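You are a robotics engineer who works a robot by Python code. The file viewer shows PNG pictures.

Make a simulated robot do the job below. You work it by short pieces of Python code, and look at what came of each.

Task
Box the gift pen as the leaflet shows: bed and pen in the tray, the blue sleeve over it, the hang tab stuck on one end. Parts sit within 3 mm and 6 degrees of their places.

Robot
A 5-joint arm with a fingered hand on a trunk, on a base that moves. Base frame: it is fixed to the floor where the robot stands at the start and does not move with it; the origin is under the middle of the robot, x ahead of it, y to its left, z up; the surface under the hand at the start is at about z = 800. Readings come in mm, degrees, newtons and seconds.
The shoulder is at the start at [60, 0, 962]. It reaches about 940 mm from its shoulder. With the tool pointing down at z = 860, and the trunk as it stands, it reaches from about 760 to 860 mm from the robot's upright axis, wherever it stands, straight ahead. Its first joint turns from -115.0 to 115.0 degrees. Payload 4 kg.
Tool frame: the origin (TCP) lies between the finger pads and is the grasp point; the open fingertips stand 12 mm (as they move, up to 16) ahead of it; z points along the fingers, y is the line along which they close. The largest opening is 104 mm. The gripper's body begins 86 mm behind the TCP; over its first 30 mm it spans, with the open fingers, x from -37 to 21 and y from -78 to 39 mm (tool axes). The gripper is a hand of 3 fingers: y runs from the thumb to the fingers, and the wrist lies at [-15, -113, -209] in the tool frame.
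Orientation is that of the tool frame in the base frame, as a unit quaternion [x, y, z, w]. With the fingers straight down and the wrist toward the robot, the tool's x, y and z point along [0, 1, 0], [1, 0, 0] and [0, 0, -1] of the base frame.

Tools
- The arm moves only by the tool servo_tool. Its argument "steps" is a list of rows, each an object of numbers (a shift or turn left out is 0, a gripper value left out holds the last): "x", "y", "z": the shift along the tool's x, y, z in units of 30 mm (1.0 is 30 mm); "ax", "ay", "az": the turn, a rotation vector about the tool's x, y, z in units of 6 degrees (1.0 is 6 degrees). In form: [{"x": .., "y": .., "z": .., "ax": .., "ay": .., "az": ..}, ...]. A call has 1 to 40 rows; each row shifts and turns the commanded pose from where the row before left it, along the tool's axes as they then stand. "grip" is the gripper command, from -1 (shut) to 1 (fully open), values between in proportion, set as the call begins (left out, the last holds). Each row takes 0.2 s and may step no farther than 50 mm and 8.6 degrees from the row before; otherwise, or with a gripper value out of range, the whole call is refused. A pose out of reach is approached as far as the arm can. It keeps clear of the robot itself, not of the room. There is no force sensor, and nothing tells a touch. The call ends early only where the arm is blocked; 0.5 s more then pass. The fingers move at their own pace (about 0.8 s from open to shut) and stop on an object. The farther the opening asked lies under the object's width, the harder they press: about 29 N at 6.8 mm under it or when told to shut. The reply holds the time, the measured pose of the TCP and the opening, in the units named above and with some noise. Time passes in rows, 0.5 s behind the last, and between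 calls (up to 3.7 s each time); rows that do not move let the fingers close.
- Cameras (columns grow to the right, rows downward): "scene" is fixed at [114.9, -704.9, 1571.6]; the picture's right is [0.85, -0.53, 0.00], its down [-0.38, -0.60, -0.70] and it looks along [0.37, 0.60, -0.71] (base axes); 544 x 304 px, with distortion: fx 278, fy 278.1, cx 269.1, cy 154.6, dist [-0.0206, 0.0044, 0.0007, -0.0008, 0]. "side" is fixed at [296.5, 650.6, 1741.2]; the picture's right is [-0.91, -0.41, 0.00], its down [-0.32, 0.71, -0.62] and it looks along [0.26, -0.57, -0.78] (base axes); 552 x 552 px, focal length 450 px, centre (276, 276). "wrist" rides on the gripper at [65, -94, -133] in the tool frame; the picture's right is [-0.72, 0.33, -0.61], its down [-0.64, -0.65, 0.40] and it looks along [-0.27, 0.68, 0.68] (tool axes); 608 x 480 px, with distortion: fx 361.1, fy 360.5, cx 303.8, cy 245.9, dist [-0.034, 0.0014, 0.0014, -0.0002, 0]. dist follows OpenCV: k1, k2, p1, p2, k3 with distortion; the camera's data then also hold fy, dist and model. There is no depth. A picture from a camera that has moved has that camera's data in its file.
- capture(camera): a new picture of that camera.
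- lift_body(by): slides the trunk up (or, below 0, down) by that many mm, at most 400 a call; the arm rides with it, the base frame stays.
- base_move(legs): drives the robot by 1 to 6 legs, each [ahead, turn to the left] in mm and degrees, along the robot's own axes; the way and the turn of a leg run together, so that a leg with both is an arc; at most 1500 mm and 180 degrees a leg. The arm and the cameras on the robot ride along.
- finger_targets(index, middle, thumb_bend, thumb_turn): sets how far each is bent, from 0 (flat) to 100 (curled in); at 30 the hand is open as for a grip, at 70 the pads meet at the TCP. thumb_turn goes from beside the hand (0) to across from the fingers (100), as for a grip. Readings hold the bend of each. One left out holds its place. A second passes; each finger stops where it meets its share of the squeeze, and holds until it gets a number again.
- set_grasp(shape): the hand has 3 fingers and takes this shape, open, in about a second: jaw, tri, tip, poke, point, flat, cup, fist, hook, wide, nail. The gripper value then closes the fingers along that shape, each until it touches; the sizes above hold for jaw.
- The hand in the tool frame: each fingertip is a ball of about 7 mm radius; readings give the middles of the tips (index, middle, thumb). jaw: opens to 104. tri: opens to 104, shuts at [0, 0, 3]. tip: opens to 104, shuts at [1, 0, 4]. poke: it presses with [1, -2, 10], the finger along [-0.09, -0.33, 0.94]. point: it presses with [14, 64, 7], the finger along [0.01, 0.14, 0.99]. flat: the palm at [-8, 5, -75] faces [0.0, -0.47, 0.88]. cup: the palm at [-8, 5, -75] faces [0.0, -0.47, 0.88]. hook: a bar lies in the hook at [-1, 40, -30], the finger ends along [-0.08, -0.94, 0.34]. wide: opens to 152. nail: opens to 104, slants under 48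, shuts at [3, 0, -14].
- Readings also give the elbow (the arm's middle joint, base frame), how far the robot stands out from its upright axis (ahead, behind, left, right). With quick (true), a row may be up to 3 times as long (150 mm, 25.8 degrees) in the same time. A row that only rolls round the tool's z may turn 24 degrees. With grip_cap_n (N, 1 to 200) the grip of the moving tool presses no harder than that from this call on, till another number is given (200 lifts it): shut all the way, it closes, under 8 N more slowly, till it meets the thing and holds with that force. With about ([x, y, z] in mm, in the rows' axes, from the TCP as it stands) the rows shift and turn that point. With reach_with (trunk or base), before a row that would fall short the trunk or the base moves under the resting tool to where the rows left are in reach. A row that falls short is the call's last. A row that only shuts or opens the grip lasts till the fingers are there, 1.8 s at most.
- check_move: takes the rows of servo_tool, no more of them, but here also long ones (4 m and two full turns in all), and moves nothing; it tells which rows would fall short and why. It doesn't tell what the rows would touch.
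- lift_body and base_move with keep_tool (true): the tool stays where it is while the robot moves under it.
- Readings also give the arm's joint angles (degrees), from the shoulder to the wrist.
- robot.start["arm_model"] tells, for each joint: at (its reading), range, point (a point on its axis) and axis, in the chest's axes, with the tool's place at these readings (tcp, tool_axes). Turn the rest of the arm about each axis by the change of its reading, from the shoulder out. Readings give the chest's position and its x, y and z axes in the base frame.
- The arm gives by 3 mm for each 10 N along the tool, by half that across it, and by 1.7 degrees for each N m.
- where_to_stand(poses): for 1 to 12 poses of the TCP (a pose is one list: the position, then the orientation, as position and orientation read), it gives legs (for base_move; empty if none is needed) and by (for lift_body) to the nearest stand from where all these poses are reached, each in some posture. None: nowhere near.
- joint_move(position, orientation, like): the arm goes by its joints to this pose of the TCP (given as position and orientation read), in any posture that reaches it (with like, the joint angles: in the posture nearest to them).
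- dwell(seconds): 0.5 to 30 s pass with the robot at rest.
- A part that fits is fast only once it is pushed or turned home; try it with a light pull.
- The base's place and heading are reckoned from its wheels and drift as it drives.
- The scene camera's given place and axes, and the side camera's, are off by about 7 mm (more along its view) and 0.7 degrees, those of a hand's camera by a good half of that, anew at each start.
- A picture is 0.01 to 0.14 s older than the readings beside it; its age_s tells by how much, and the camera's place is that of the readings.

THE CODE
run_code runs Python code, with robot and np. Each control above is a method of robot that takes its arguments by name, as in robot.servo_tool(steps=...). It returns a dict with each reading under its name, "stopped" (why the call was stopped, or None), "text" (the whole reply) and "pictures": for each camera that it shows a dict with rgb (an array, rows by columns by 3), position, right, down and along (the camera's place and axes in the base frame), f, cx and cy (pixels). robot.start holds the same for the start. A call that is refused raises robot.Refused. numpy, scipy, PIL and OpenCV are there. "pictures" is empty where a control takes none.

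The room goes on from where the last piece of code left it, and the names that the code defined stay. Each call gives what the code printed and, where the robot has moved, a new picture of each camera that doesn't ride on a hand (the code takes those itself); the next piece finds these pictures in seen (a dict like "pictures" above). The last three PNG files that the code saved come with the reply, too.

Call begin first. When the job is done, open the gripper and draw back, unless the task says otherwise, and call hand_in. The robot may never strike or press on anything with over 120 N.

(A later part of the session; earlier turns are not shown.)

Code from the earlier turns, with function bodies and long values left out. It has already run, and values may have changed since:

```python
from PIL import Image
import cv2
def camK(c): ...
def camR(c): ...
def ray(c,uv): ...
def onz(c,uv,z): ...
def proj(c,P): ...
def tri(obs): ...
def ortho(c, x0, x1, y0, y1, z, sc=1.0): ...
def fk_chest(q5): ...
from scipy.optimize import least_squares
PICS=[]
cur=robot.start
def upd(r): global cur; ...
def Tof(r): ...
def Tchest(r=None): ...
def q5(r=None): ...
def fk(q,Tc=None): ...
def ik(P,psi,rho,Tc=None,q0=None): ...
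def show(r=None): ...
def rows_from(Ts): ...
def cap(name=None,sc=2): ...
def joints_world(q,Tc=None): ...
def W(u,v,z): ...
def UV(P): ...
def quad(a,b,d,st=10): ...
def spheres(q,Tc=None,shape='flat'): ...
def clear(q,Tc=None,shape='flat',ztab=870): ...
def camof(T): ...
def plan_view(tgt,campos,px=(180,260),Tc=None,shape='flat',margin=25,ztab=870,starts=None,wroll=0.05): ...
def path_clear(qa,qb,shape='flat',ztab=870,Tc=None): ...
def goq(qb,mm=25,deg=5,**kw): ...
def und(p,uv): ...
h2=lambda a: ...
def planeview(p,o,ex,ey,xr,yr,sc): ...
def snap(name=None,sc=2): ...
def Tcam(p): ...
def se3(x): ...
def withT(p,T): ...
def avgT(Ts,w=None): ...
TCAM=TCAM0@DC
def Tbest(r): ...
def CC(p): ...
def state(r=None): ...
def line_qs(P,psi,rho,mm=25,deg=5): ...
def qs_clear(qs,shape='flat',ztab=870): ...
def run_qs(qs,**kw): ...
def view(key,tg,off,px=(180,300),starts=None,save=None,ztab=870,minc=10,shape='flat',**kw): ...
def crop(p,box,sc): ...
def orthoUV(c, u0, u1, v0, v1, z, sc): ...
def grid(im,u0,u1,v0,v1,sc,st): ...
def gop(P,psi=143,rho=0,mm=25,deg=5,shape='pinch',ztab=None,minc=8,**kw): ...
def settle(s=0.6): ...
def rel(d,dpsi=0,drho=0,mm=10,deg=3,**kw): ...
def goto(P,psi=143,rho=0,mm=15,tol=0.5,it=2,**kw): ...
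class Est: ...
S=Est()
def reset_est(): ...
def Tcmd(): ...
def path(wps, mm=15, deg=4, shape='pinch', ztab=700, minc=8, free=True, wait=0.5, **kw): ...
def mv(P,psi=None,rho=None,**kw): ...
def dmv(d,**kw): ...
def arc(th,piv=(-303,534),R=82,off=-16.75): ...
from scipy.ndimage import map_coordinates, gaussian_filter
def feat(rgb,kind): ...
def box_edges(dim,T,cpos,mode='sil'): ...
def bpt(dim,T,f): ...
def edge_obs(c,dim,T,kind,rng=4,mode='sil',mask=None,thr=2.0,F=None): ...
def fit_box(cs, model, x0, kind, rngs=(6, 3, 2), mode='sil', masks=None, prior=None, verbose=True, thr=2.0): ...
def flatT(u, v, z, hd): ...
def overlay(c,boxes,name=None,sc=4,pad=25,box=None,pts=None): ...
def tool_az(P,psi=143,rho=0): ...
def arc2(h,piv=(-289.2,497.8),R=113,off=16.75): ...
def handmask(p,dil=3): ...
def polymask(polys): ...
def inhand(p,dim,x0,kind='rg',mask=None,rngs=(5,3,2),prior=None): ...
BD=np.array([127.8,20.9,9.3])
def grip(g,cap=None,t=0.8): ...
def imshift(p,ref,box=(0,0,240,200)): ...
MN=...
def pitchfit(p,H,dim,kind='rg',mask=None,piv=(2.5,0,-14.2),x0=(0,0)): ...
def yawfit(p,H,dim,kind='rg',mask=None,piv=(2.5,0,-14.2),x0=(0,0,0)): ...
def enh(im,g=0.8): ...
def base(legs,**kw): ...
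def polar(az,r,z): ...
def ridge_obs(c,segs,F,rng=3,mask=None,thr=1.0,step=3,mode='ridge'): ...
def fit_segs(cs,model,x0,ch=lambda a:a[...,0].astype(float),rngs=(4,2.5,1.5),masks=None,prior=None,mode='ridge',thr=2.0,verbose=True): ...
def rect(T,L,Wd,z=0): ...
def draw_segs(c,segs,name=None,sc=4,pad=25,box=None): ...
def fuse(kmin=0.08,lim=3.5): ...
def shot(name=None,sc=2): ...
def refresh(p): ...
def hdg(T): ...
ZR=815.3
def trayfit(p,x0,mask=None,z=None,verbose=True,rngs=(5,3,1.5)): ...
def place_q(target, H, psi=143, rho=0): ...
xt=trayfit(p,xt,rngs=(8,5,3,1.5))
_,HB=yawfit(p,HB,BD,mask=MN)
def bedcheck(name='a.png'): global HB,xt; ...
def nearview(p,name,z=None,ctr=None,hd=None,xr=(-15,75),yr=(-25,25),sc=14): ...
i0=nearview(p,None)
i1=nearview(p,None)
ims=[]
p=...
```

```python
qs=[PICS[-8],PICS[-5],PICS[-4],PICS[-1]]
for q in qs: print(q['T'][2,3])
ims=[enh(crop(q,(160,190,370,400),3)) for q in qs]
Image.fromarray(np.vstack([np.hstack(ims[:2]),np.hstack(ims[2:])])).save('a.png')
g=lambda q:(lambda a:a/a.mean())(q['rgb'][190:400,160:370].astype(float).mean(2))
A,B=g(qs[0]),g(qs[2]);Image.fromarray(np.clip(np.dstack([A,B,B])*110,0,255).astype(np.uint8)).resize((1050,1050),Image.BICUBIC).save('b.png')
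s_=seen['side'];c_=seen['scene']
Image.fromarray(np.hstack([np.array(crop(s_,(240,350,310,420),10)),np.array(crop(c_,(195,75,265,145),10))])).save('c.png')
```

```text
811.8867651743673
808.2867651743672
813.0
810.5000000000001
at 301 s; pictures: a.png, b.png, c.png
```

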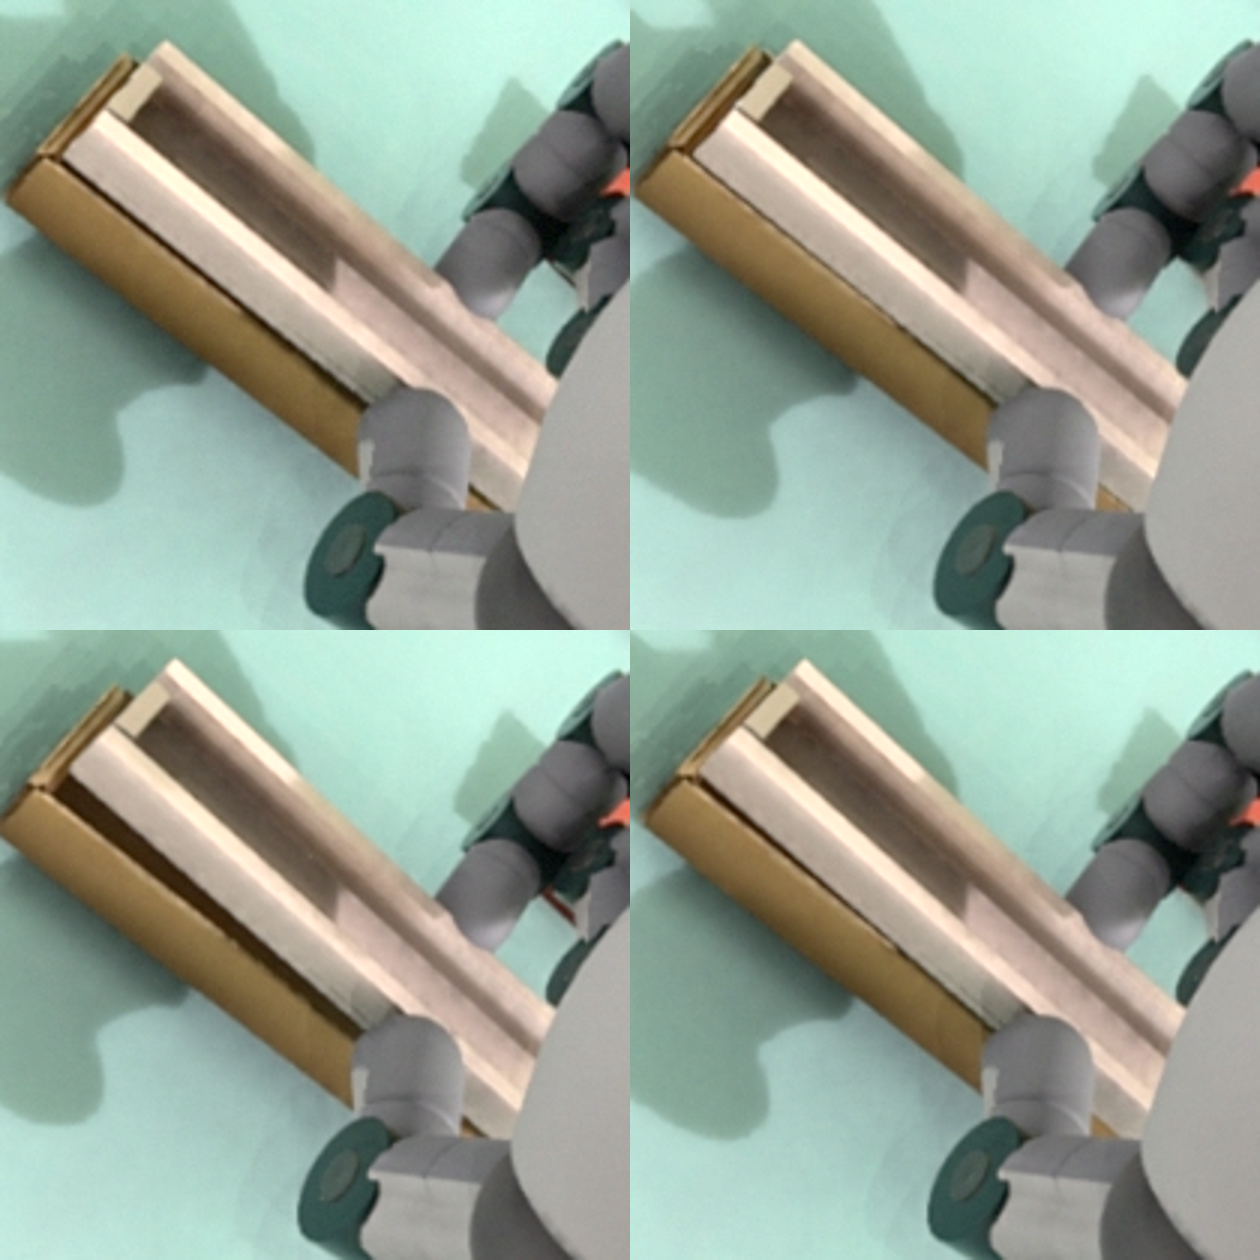

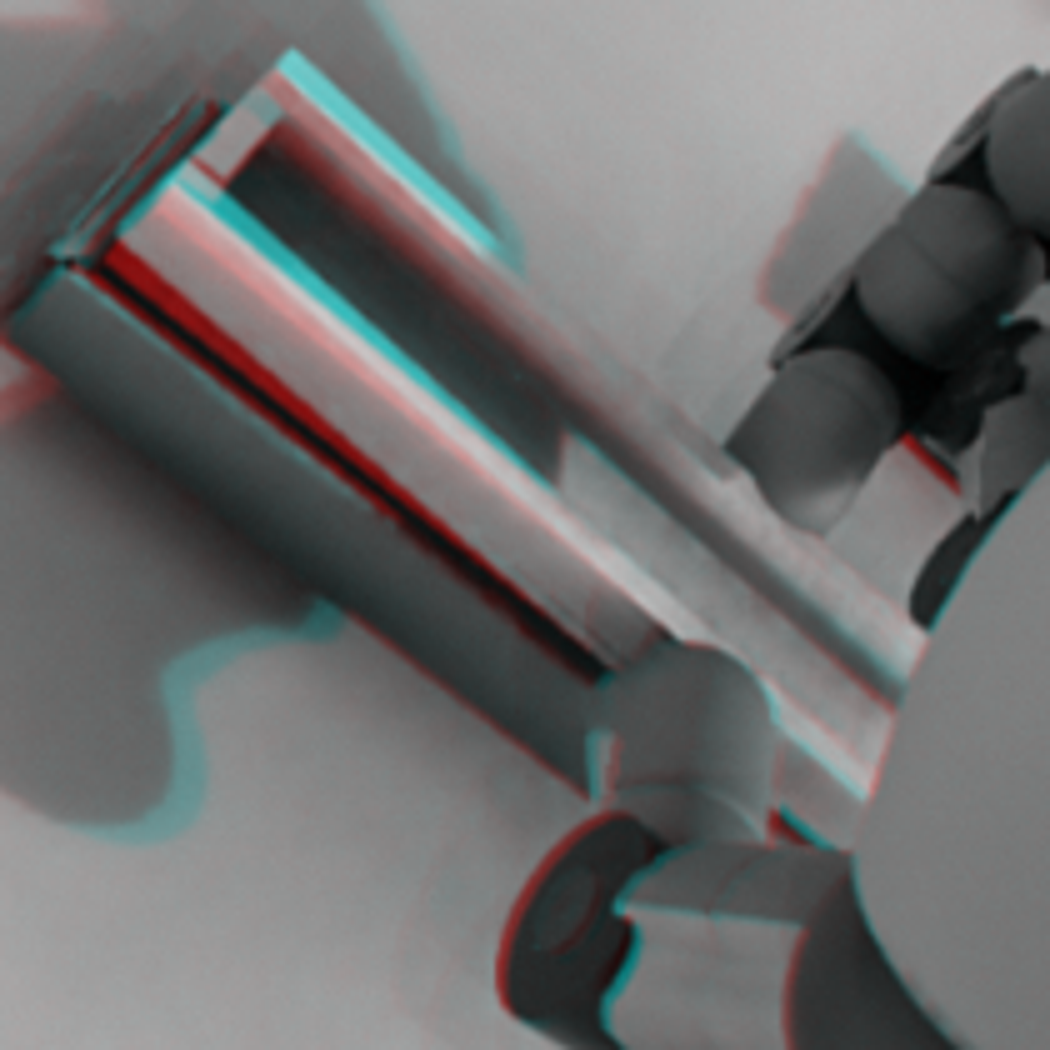

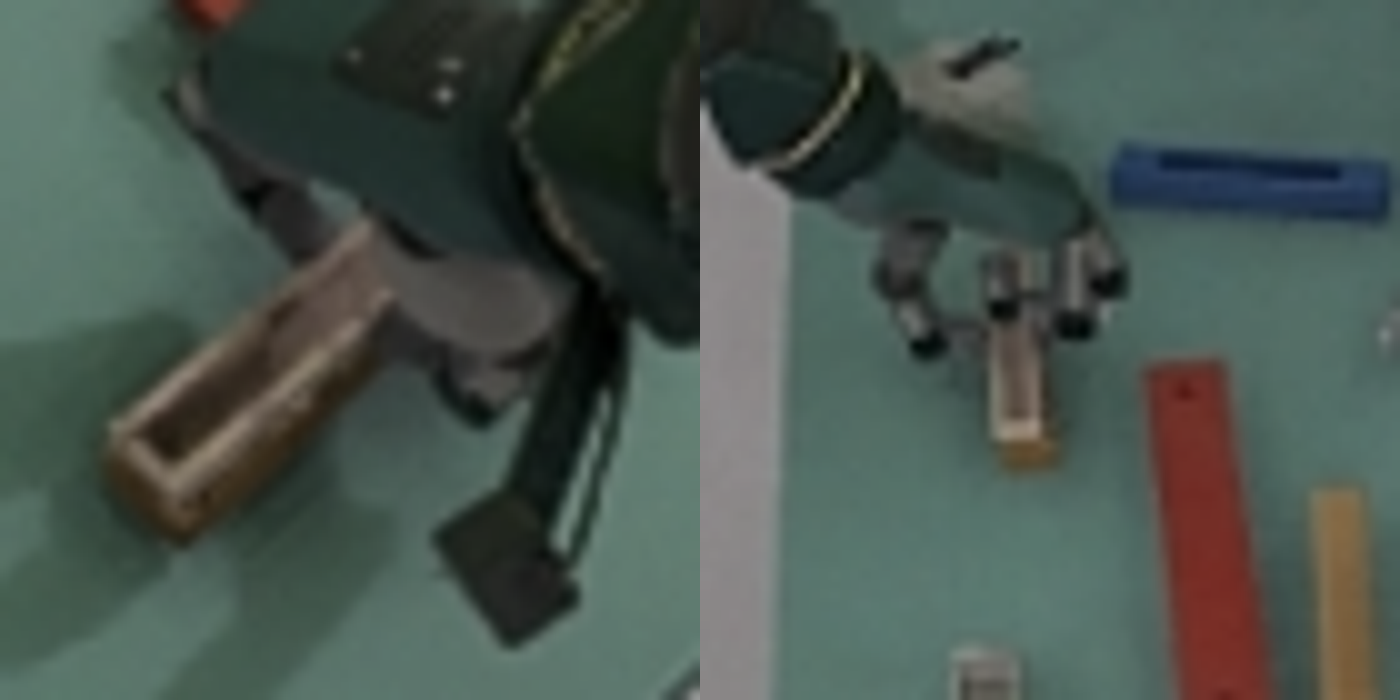

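```python
def lines(p,verbose=True):
    Tt=flatT(xt[0],xt[1],ZR,xt[2]);sc=10
    im=planeview(p,Tt[:3,3],-Tt[:3,0],-Tt[:3,1],(-75,0),(-26,26),sc).astype(float)
    ys=26-np.arange(im.shape[0])/sc;xs=75-np.arange(im.shape[1])/sc
    def edge(F,y0,y1,x0=17,x1=61):
        out=[]
        for xc in np.arange(x0,x1,2):
            m=np.abs(xs-xc)<1;pr=gaussian_filter(F[:,m].mean(1),2);g=np.gradient(pr);mm=(ys>y0)&(ys<y1);k=np.argmax(np.where(mm,g,-1e9));out.append((xc,ys[k]))
        out=np.array(out);o=least_squares(lambda a:a[0]+a[1]*out[:,0]-out[:,1],[np.median(out[:,1]),0],loss='cauchy',f_scale=0.15);return o.x
    bb=edge(-im[...,2],-13,-3)          # bed's bottom edge (blue falls)
    tb=edge(im[...,1]-im[...,0],-24,-16)  # tray's foot
    bt=edge(im[...,0]-im[...,1],15,25.5)
    yaw=np.degrees((bb[1]+bt[1])/2-tb[1])
    if verbose: print('bedbottom %.2f %.2f  bedfar %.2f %.2f trayfoot %.2f %.2f  yaw %.2f  mid gap %.2f'%(bb[0],np.degrees(bb[1]),bt[0],np.degrees(bt[1]),tb[0],np.degrees(tb[1]),yaw,bb[0]-tb[0]))
    return yaw,bb[0]-tb[0]
for q in PICS[-9:]:
    print(round(q['T'][2,3],1),end=' ');lines(withT(q,q['T']@TCAM))
mv([S.P[0],S.P[1],812.5],free=False);p=shot();lines(p)
```

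```text
811.9 bedbottom -9.24 -0.35  bedfar 19.43 -0.25 trayfoot -19.56 -0.38  yaw 0.08  mid gap 10.32
811.9 bedbottom -8.51 -0.55  bedfar 20.06 -0.25 trayfoot -19.92 -0.35  yaw -0.05  mid gap 11.41
810.7 bedbottom -9.29 -0.29  bedfar 19.12 -0.36 trayfoot -20.04 -0.26  yaw -0.07  mid gap 10.75
809.5 bedbottom -10.04 -0.23  bedfar 18.01 -0.02 trayfoot -20.51 -0.50  yaw 0.38  mid gap 10.47
808.3 bedbottom -10.76 -0.30  bedfar 17.07 -0.15 trayfoot -21.12 -0.50  yaw 0.28  mid gap 10.36
813.0 bedbottom -8.05 2.11  bedfar 21.19 2.39 trayfoot -19.89 -0.61  yaw 2.86  mid gap 11.83
813.0 bedbottom -7.95 1.97  bedfar 21.14 2.47 trayfoot -20.04 -0.15  yaw 2.37  mid gap 12.08
811.5 bedbottom -8.98 1.99  bedfar 20.03 2.15 trayfoot -19.98 -0.22  yaw 2.28  mid gap 11.00
810.5 bedbottom -9.37 1.55  bedfar 19.20 1.89 trayfoot -19.32 -0.26  yaw 1.98  mid gap 9.95
bedbottom -8.26 1.74  bedfar 20.84 1.95 trayfoot -19.00 -0.10  yaw 1.95  mid gap 10.74
at 302 s; pictures: scene, side
```

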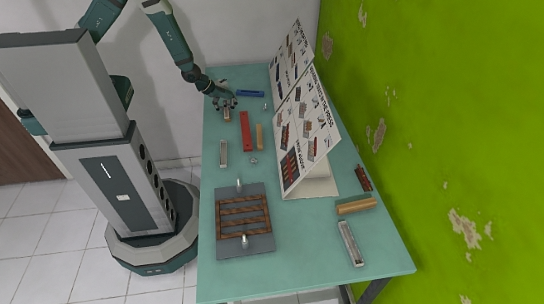

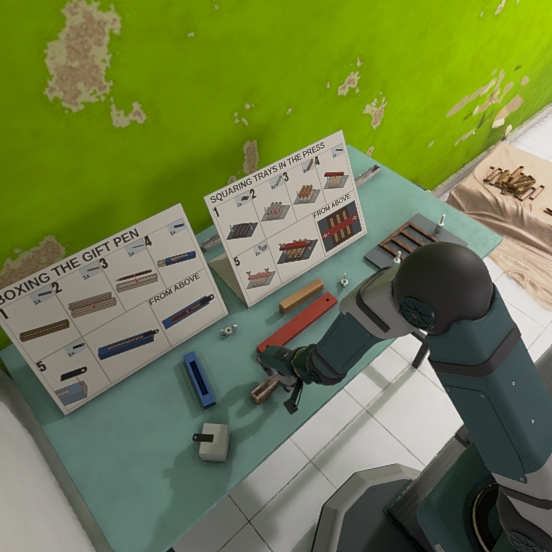

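```python
dmv([0,0,15],mm=5)
base([[-15.0,0]])
mv(W(400,372,850),143,0)
p=shot();xt=trayfit(p,xt,rngs=(8,5,3,1.5));_,HB=yawfit(p,HB,BD,mask=MN,x0=(2,0,0))
P,Tb=place_q(W(xt[0]+0.8,xt[1]+0.5,ZR+3),HB);print(P,hdg(Tb),xt[2])
path([(P+[0,0,20],143,0),(P,143,0)],mm=8);p=shot();lines(p);nearview(p,'a.png');
```

```text
base [4.1, 335.0, 65.0] uv [ 308.41 -130.87] hd from +u -1.31 chest [5.5, 335.9, 1110.7] shoulder [ 369.78 -128.49 1110.69]
segs [413.62 342.35  -1.42] n 88 med 0.2
fit [-0.24 -0.21  0.18] n 44 med 0.13
[480.25 240.27 812.4 ] -3.833023833616325 -1.4169509045386663
bedbottom -7.21 -2.03  bedfar 21.50 -1.92 trayfoot -20.96 -0.24  yaw -1.74  mid gap 13.75
at 309 s; pictures: scene, side, a.png
```

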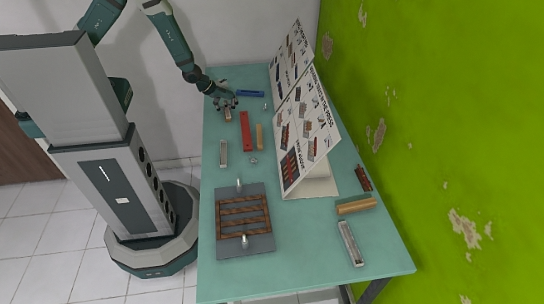

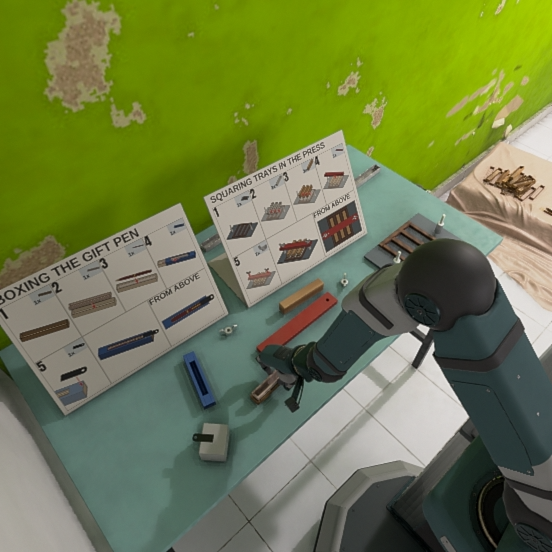

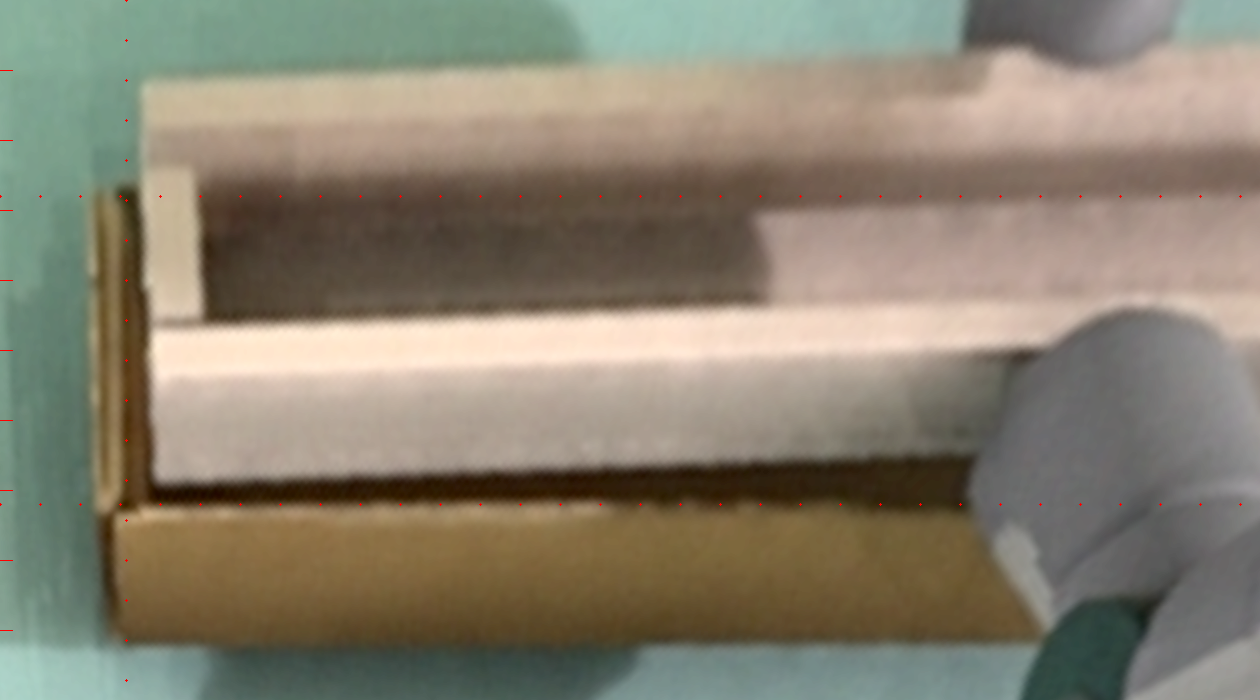

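```python
dmv([0,0,12],mm=5)
base([[14.0,0]])
mv(W(400,372,850),143,0)
p=shot();xt=trayfit(p,xt,rngs=(8,5,3,1.5));_,HB=yawfit(p,HB,BD,mask=MN,x0=(0,0,0))
P,Tb=place_q(W(xt[0]+1.3,xt[1],ZR+3),HB);print(P,hdg(Tb),xt[2])
path([(P+[0,0,20],143,0),(P,143,0)],mm=8);p=shot();lines(p);nearview(p,'a.png');
for i in range(3):
    settle(1.5);lines(shot())
```

```text
base [8.9, 347.2, 65.2] uv [ 321.51 -131.38] hd from +u -1.11 chest [12.3, 344.8, 1109.7] shoulder [ 380.66 -125.84 1109.71]
segs [412.38 343.04  -1.62] n 89 med 0.34
fit [0.39 0.26 0.28] n 50 med 0.22
[479.75 239.35 812.4 ] -1.9937953074180386 -1.6218983303508732
bedbottom -8.59 -0.21  bedfar 20.31 0.22 trayfoot -19.19 -0.35  yaw 0.35  mid gap 10.60
bedbottom -8.62 -0.19  bedfar 20.54 -0.13 trayfoot -19.30 -0.22  yaw 0.06  mid gap 10.68
bedbottom -8.60 -0.21  bedfar 20.37 0.11 trayfoot -19.23 -0.33  yaw 0.28  mid gap 10.63
bedbottom -8.72 0.64  bedfar 20.07 0.86 trayfoot -19.29 -0.27  yaw 1.02  mid gap 10.58
at 320 s; pictures: scene, side, a.png
```

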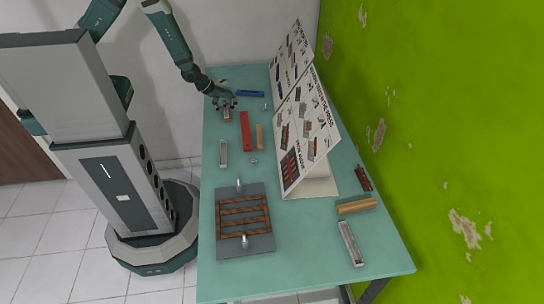

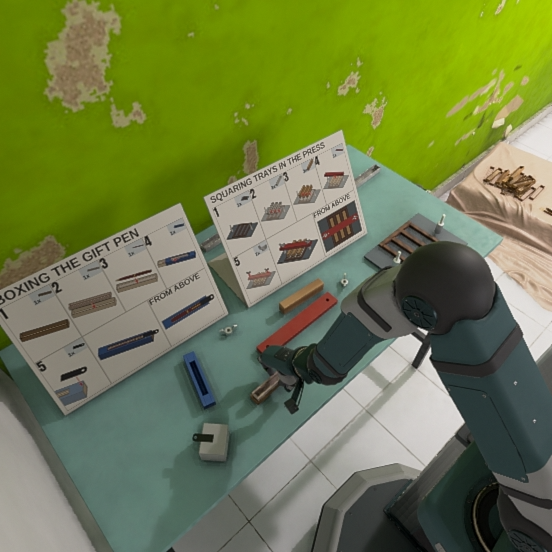

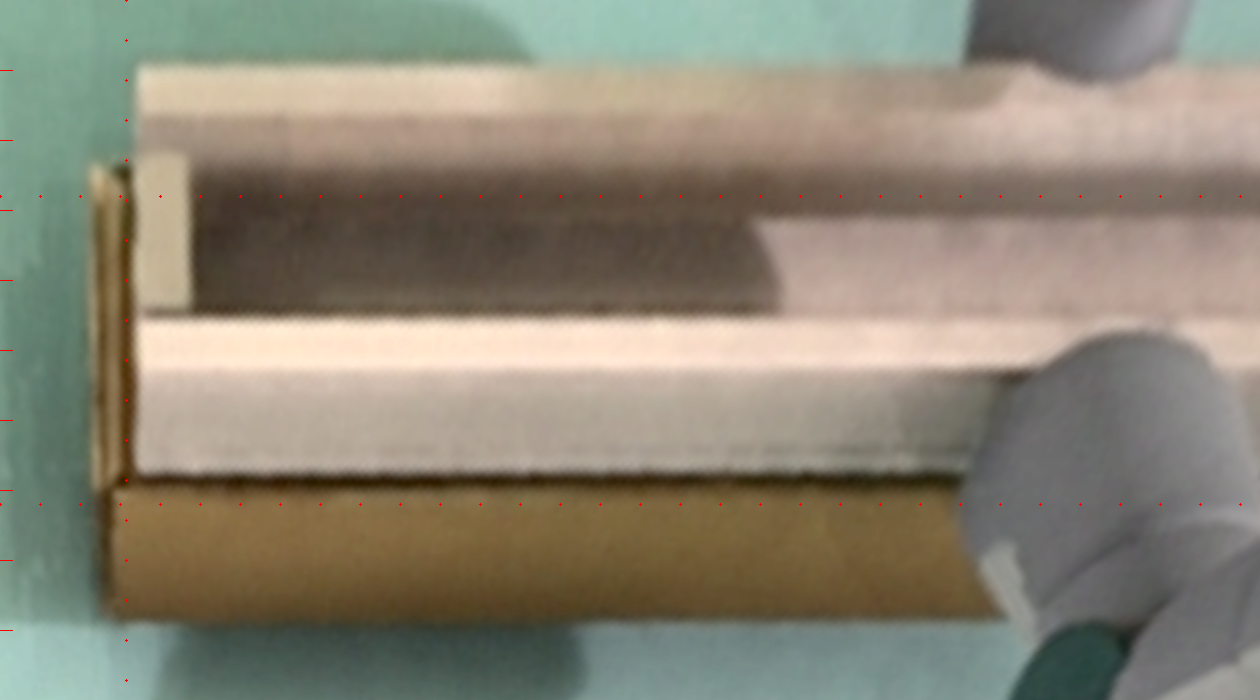

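```python
dmv(W(0,1.3,0),free=False);p=shot();y,g0=lines(p);print(S.P[2],S.e);ims=[nearview(p,None,yr=(-22,22),sc=9)]
for i in range(3):
    dmv([0,0,-1.0],free=False);p=shot();y,g=lines(p);print(S.P[2],S.e);ims.append(nearview(p,None,yr=(-22,22),sc=9))
Image.fromarray(np.vstack([np.hstack(ims[:2]),np.hstack(ims[2:])])).save('a.png')
```

```text
bedbottom -7.43 0.67  bedfar 21.39 0.87 trayfoot -19.71 -0.28  yaw 1.05  mid gap 12.27
812.5568080936383 [-0.6  -1.41 -0.94]
bedbottom -8.08 0.68  bedfar 20.51 0.88 trayfoot -20.23 -0.38  yaw 1.16  mid gap 12.15
811.5568080936383 [-0.6  -1.41  0.06]
bedbottom -8.74 0.67  bedfar 19.55 0.99 trayfoot -20.41 -0.28  yaw 1.12  mid gap 11.67
810.5568080936383 [-0.27  0.19  0.59]
bedbottom -9.49 -0.40  bedfar 18.61 -0.33 trayfoot -20.40 -0.32  yaw -0.04  mid gap 10.92
809.5568080936383 [ 0.35 -0.61  0.42]
at 324 s; pictures: scene, side, a.png
```

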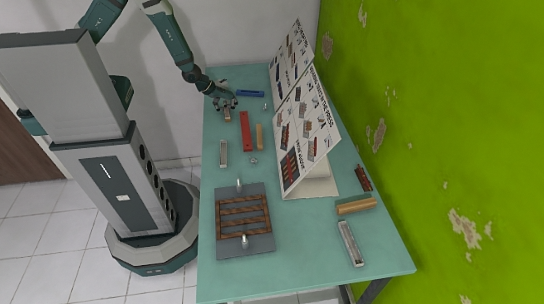

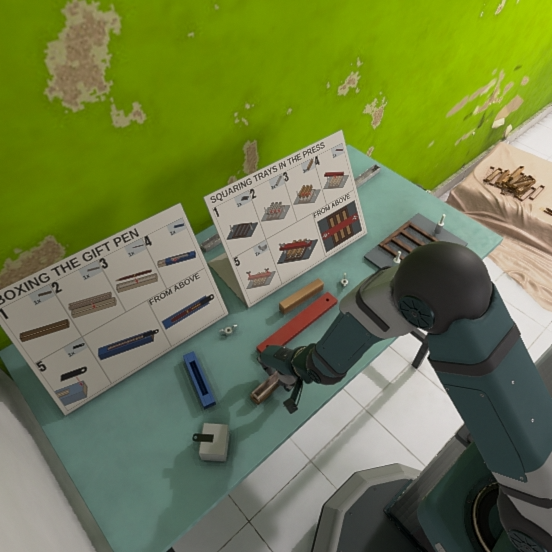

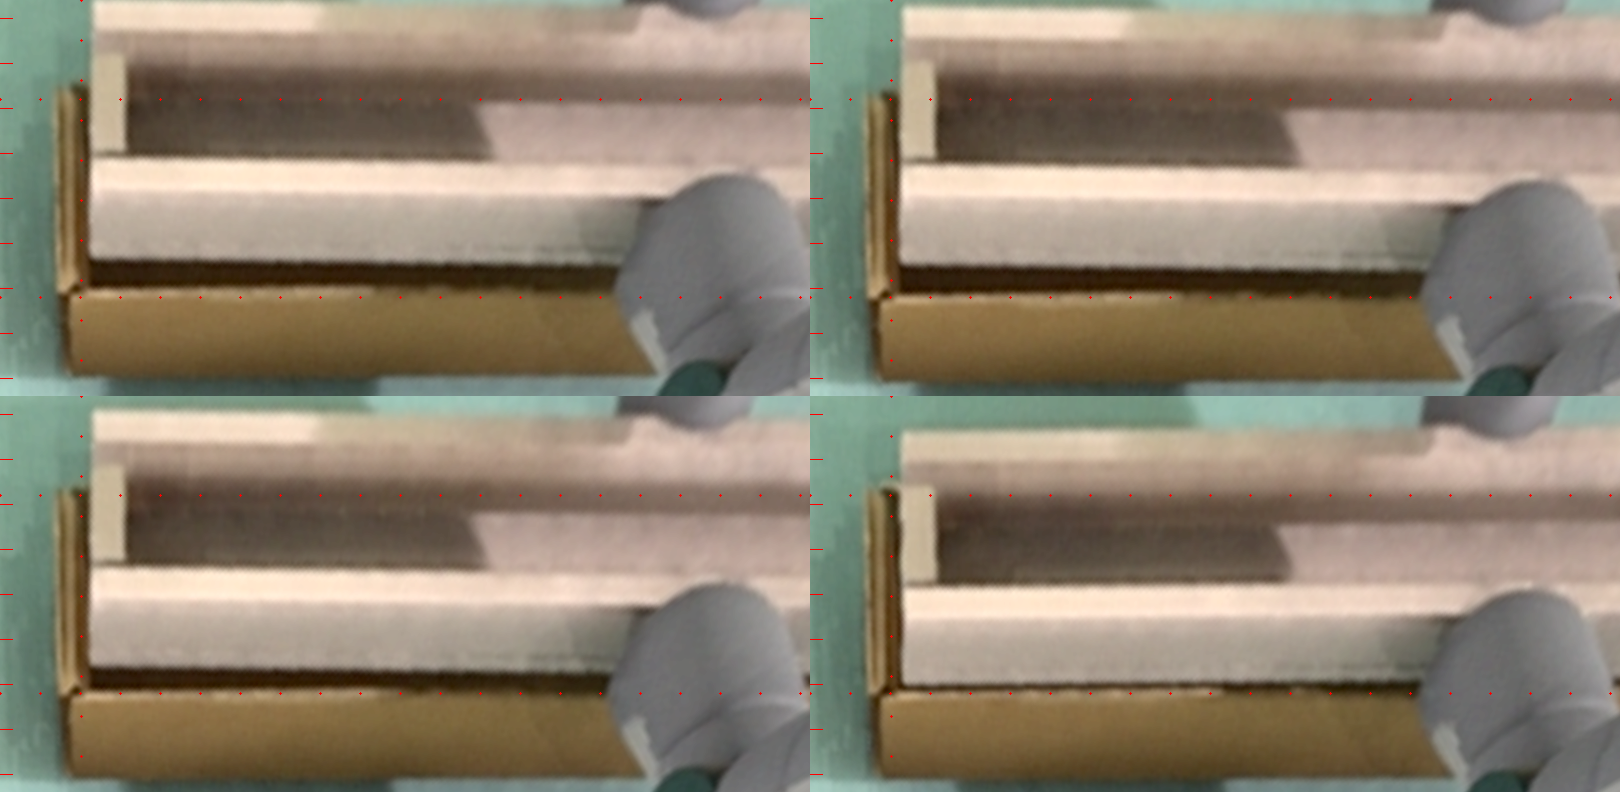

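```python
for i in range(12):
    p=shot();y,g=lines(p)
    if abs(y)<0.45 and 10.5<g<11.5:
        grip(-0.42,None,1.0);print('released');break
    settle(0.8)
p=shot('a.png')
```

```text
bedbottom -9.49 -0.38  bedfar 18.54 -0.21 trayfoot -20.56 -0.06  yaw -0.24  mid gap 11.07
grip -0.42 gap 30.5 [[2.9, 21.6, -14.2], [-8.9, -2.7, -47.1], [2.3, -23.4, -14.7]] [70.0, 93.0, 50.0, 100.0]
released
at 326 s; pictures: scene, side, a.png
```

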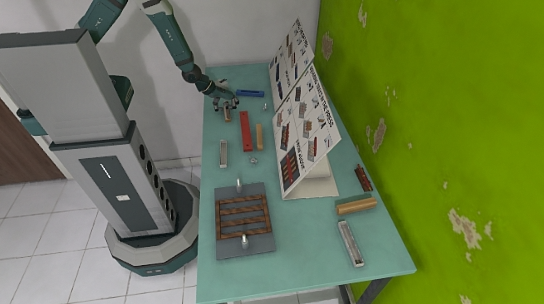

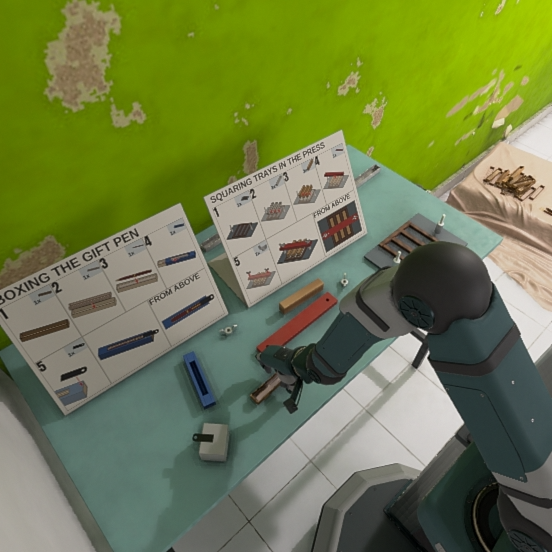

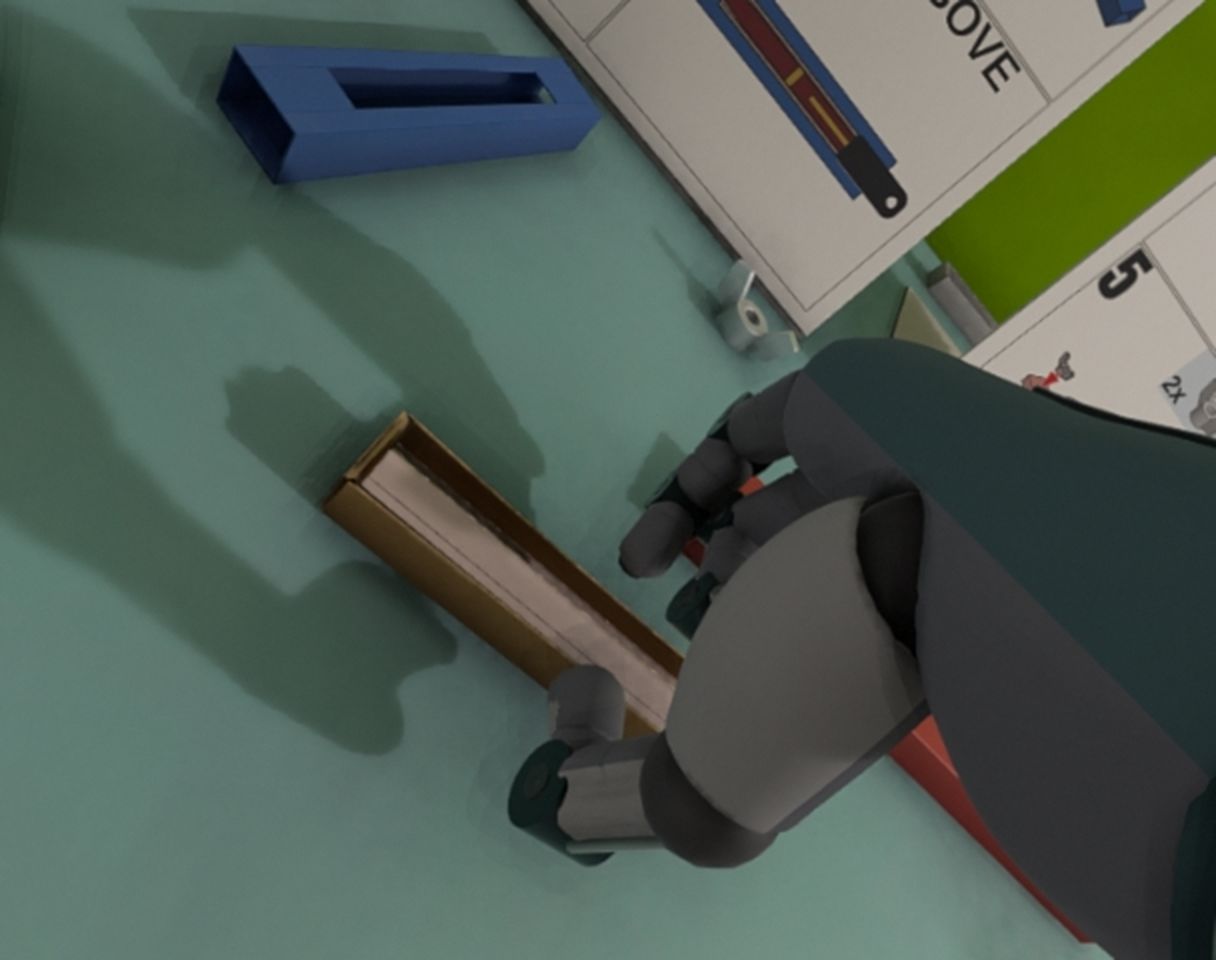

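```python
dmv([0,0,40],mm=8);grip(0.2,200)
mv(W(420,400,880),143,0);p1=shot()
mv(W(440,410,870),165,0);p2=shot()
mv(W(440,330,880),130,0);p3=shot()
for n,q in zip('abc',(p1,p2,p3)):
    uv=proj(q,[W(412+a,343+b,z) for a in(-70,70) for b in(-15,15) for z in(799,825)]);x0,y0=np.clip(uv.min(0)-10,0,470).astype(int);x1,y1=np.clip(uv.max(0)+10,20,[608,480]).astype(int)
    Image.fromarray(enh(crop(q,(x0,y0,x1,y1),5))).save(n+'.png')
```

```text
grip 0.2 gap 61.9 [[-0.1, 37.9, -3.8], [-8.9, -2.7, -47.1], [-0.1, -39.3, -4.2]] [49.0, 93.0, 38.0, 100.0]
at 337 s; pictures: scene, side, a.png, b.png, c.png
```

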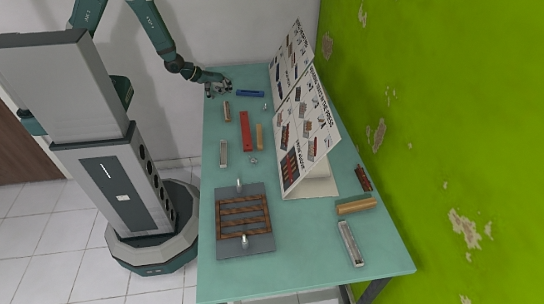

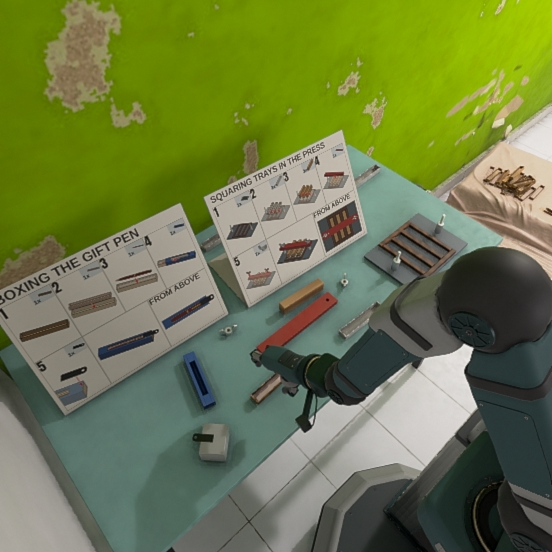

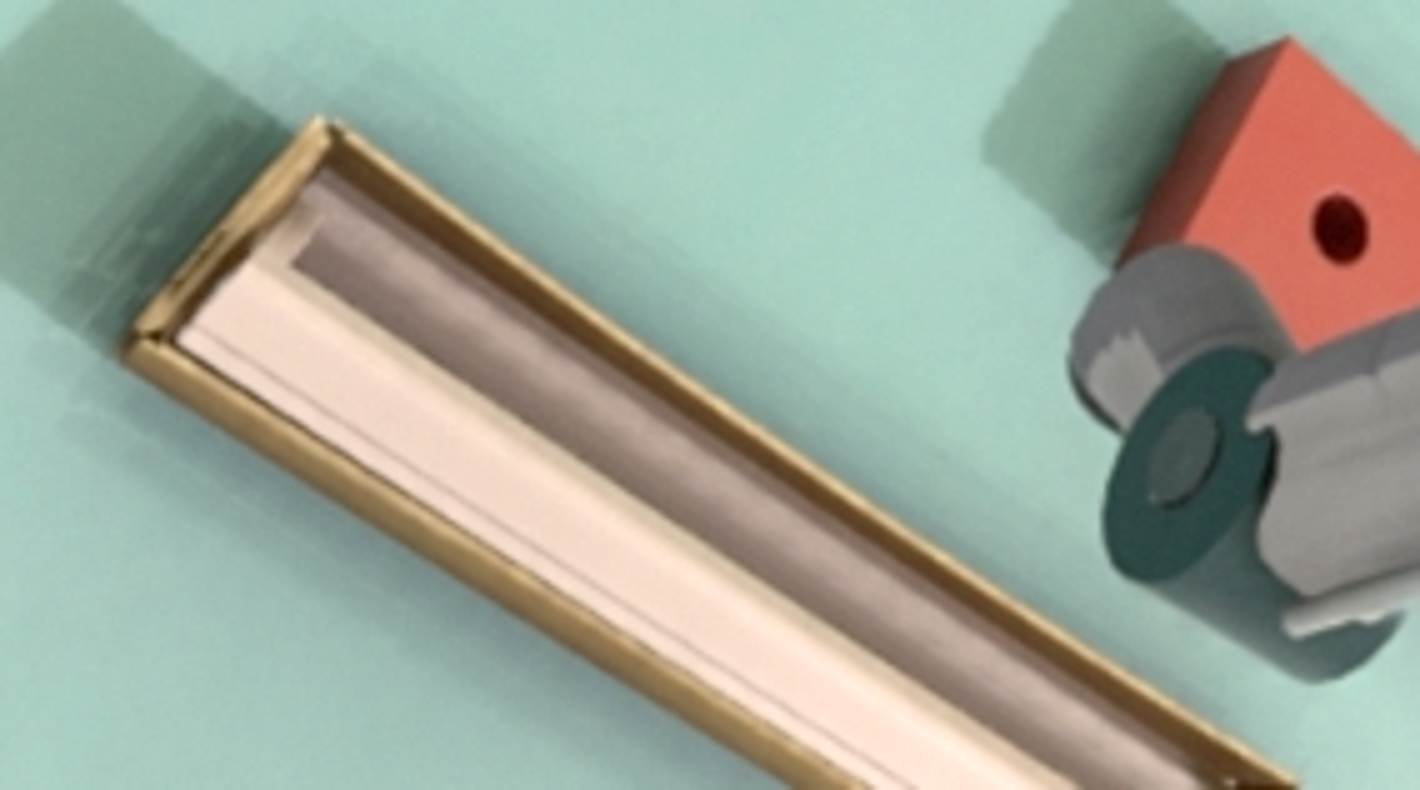

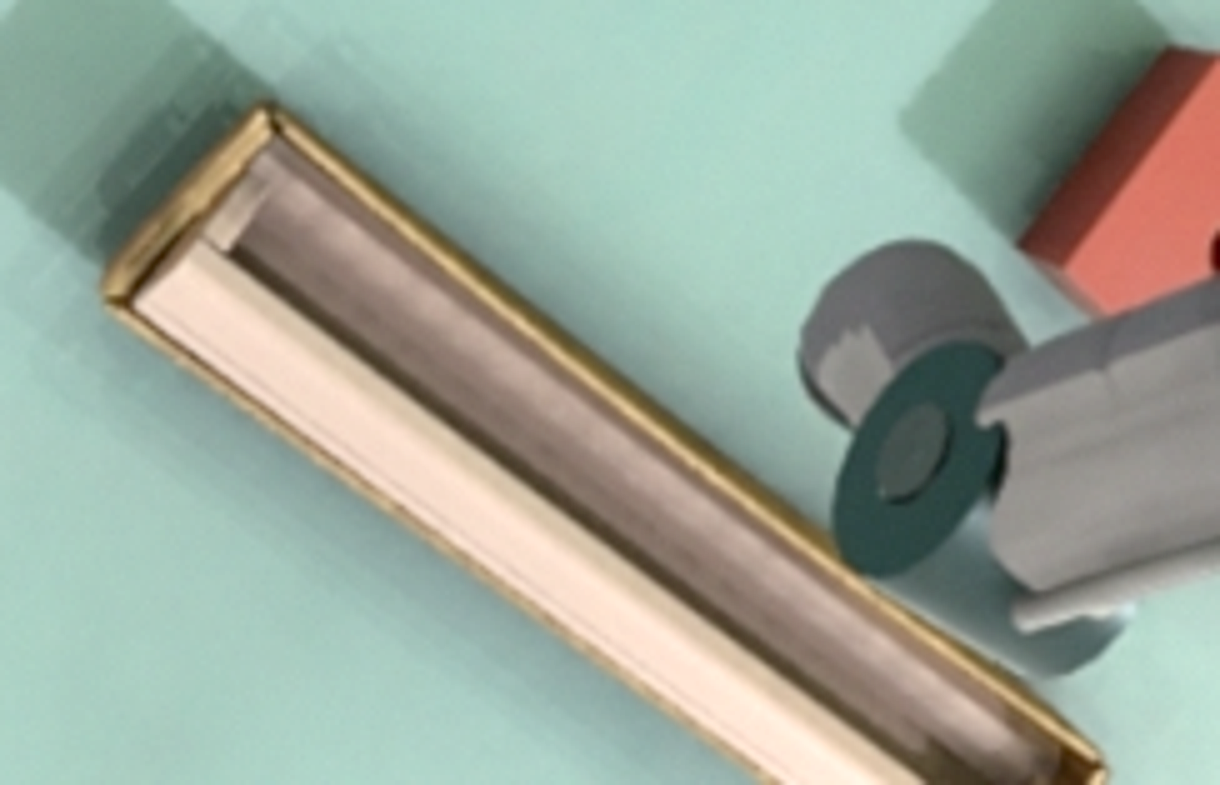

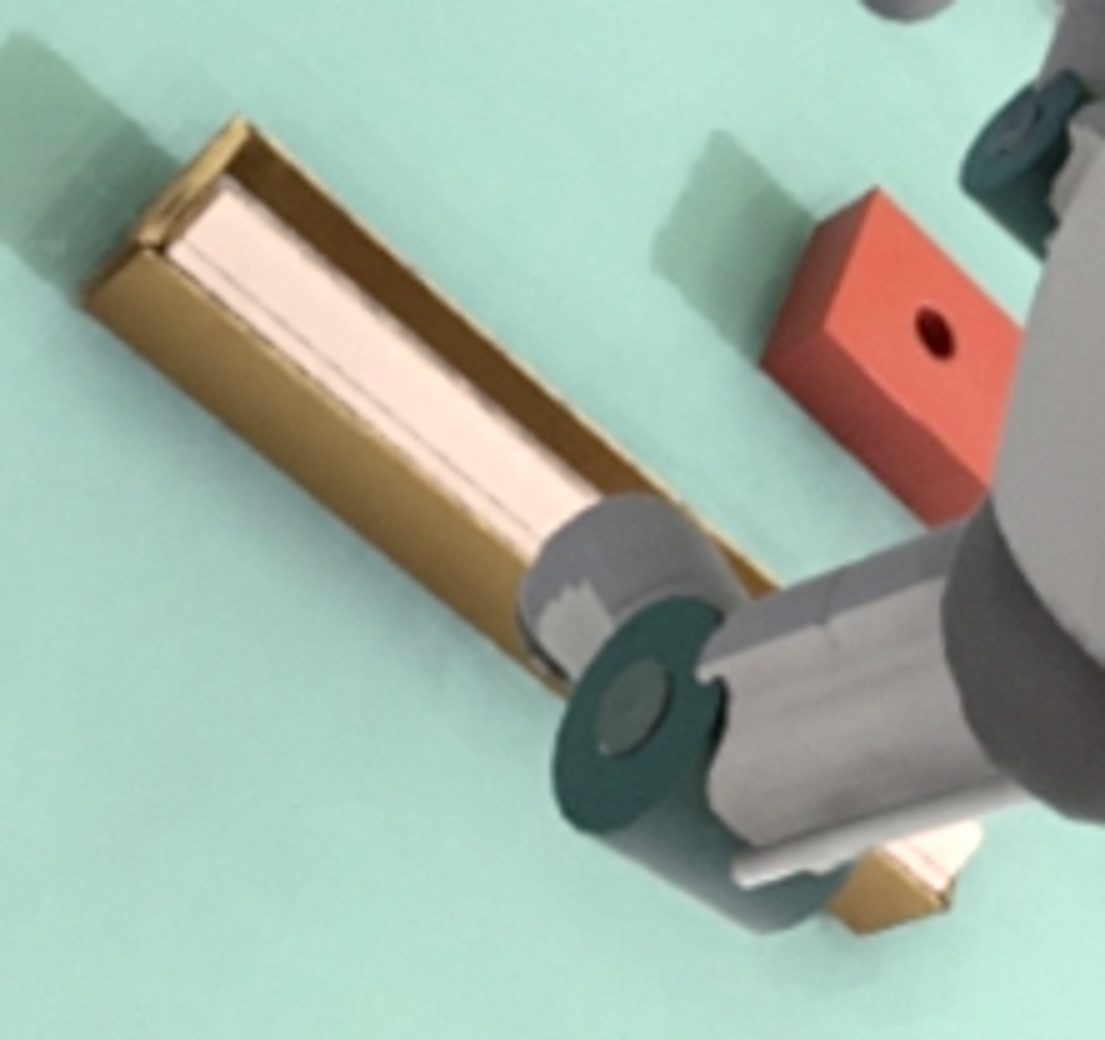

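```python
tv=[refresh(q) for q in (p1,p2,p3)]
xts=[trayfit(q,xt,mask=np.zeros((480,608),bool)) for q in tv]
ims=[]
for q,x_ in zip(tv,xts):
    Tt=flatT(x_[0],x_[1],ZR,x_[2]);im=enh(planeview(q,Tt[:3,3],-Tt[:3,0],-Tt[:3,1],(-72,72),(-24,18),10))
    for y in range(-20,18,2): cv2.line(im,(0,int((18-y)*10)),(20 if y%10==0 else 8,int((18-y)*10)),(255,0,0),1)
    ims.append(im);cl=np.linalg.inv(Tt)@np.r_[q['position'],1];print('cam: x %.1f yout %.1f z %.1f'%(cl[0],-cl[1],cl[2]))
Image.fromarray(np.vstack(ims)).save('a.png')
```

```text
segs [412.23 344.95  -2.18] n 64 med 0.16
segs [412.73 344.48  -1.31] n 51 med 0.2
segs [412.37 344.71  -0.82] n 35 med 0.39
cam: x 71.6 yout -40.6 z 200.8
cam: x 90.2 yout 24.9 z 217.0
cam: x 84.3 yout -142.9 z 176.2
at 337 s; pictures: a.png
```

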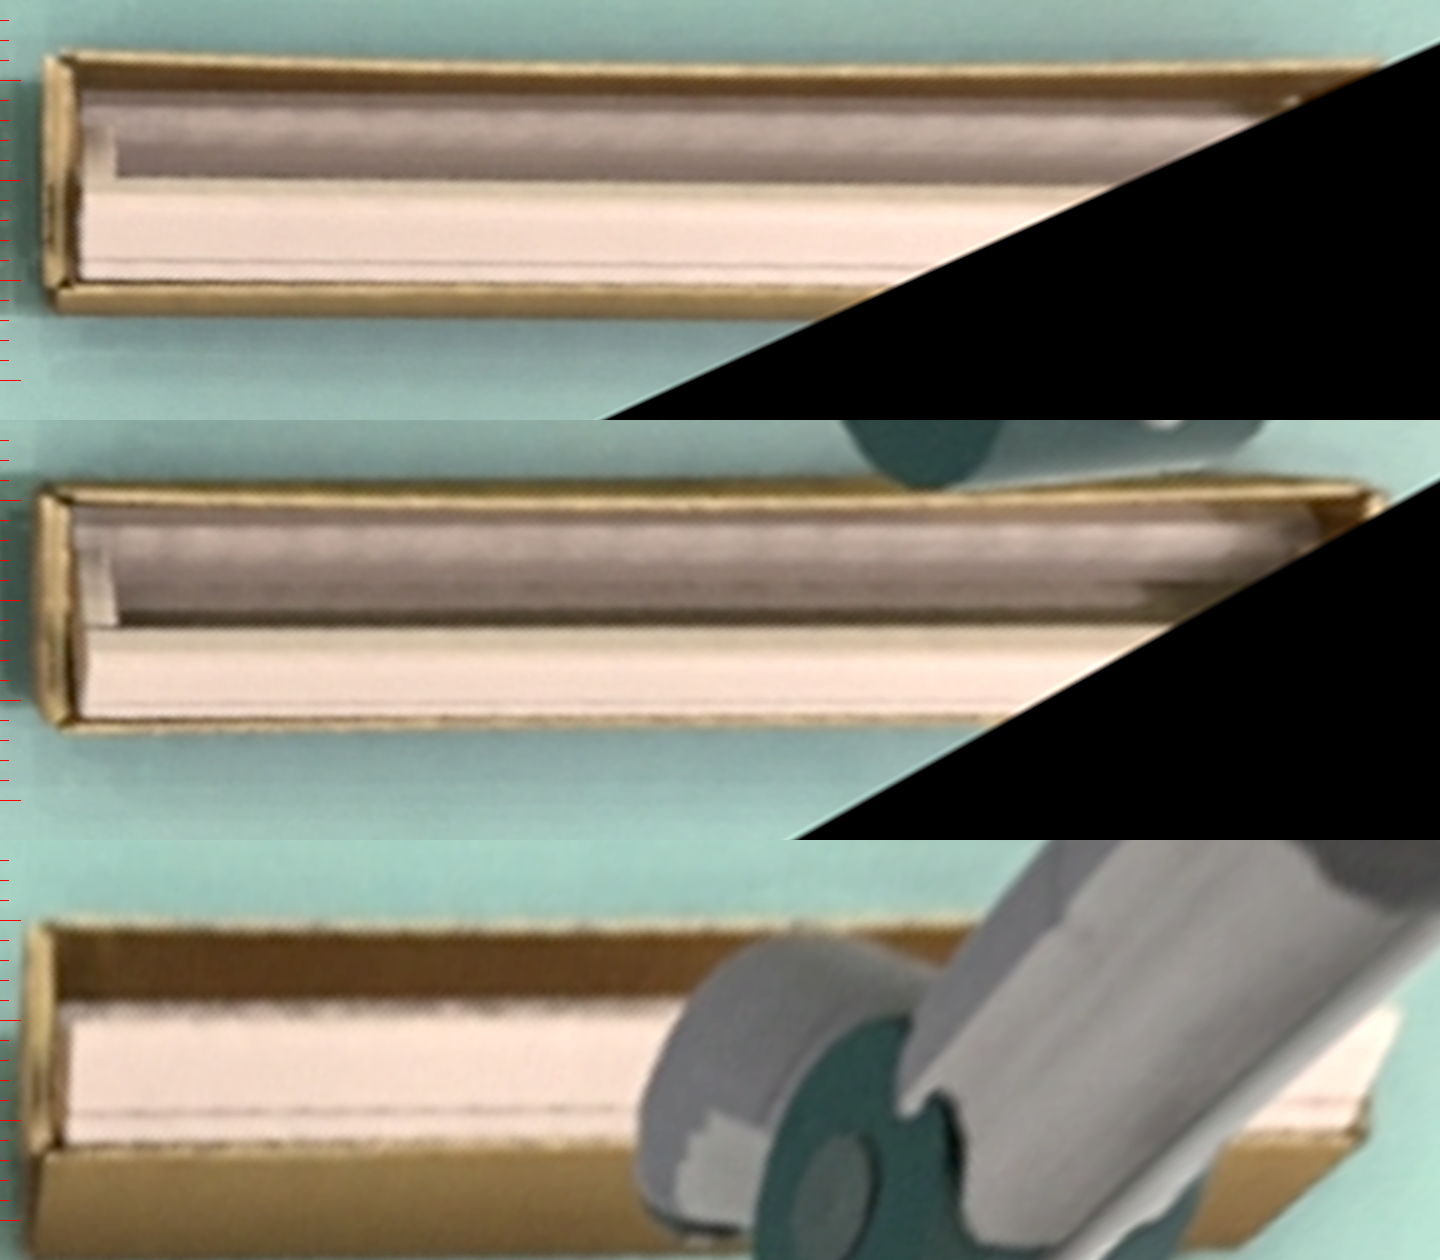

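```python
mv(W(412,344,870),140,0)
upd(robot.set_grasp(shape='poke'));settle(1.0);print(cur['fingertips'])
mv(W(400,375,860),140,0);p=shot();xt=trayfit(p,[412.4,344.6,-1.5],mask=polymask([[(540,640),(600,540),(800,330),(1216,330),(1216,960),(930,960),(700,860),(600,800)]]))
TIP=np.array([2.3,-0.4,2.8])
def tip_to(Pw,psi=None,rho=None,tip=None,**kw):
    psi=S.psi if psi is None else psi;rho=S.rho if rho is None else rho
    P,_=place_q(np.array(Pw,float),se3(np.r_[TIP if tip is None else tip,0,0,0]),psi,rho);return mv(P,psi,rho,**kw)
Tt=flatT(xt[0],xt[1],0,xt[2])
tp=lambda x,yout,z:(Tt@[x,-yout,z,1])[:3]
tip_to(tp(0,-1.0,845));tip_to(tp(0,-1.0,833),mm=4)
ims=[]
for z in(833,829,826,823):
    tip_to(tp(0,-1.0,z),mm=1.5,free=False);p=shot();print(z,S.e,cur['fingertips'][0],cur['bend'][0]);ims.append(enh(crop(p,(150,200,350,380),3)))
Image.fromarray(np.vstack([np.hstack(ims[:2]),np.hstack(ims[2:])])).save('a.png')
```

```text
[[2.0, -0.7, 2.5], [-8.3, -4.1, -47.1], [6.5, -3.4, -40.7]]
segs [412.76 342.49  -1.71] n 83 med 0.28
833 [ 1.19 -0.18  0.66] [2.0, -0.7, 2.5] 71.0
829 [0.15 0.54 0.29] [2.0, -0.7, 2.5] 71.0
826 [-0.16 -0.64  0.2 ] [2.0, -0.7, 2.5] 71.0
823 [ 0.85 -0.03  0.76] [1.9, 3.0, 4.0] 70.0
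at 350 s; pictures: scene, side, a.png
```

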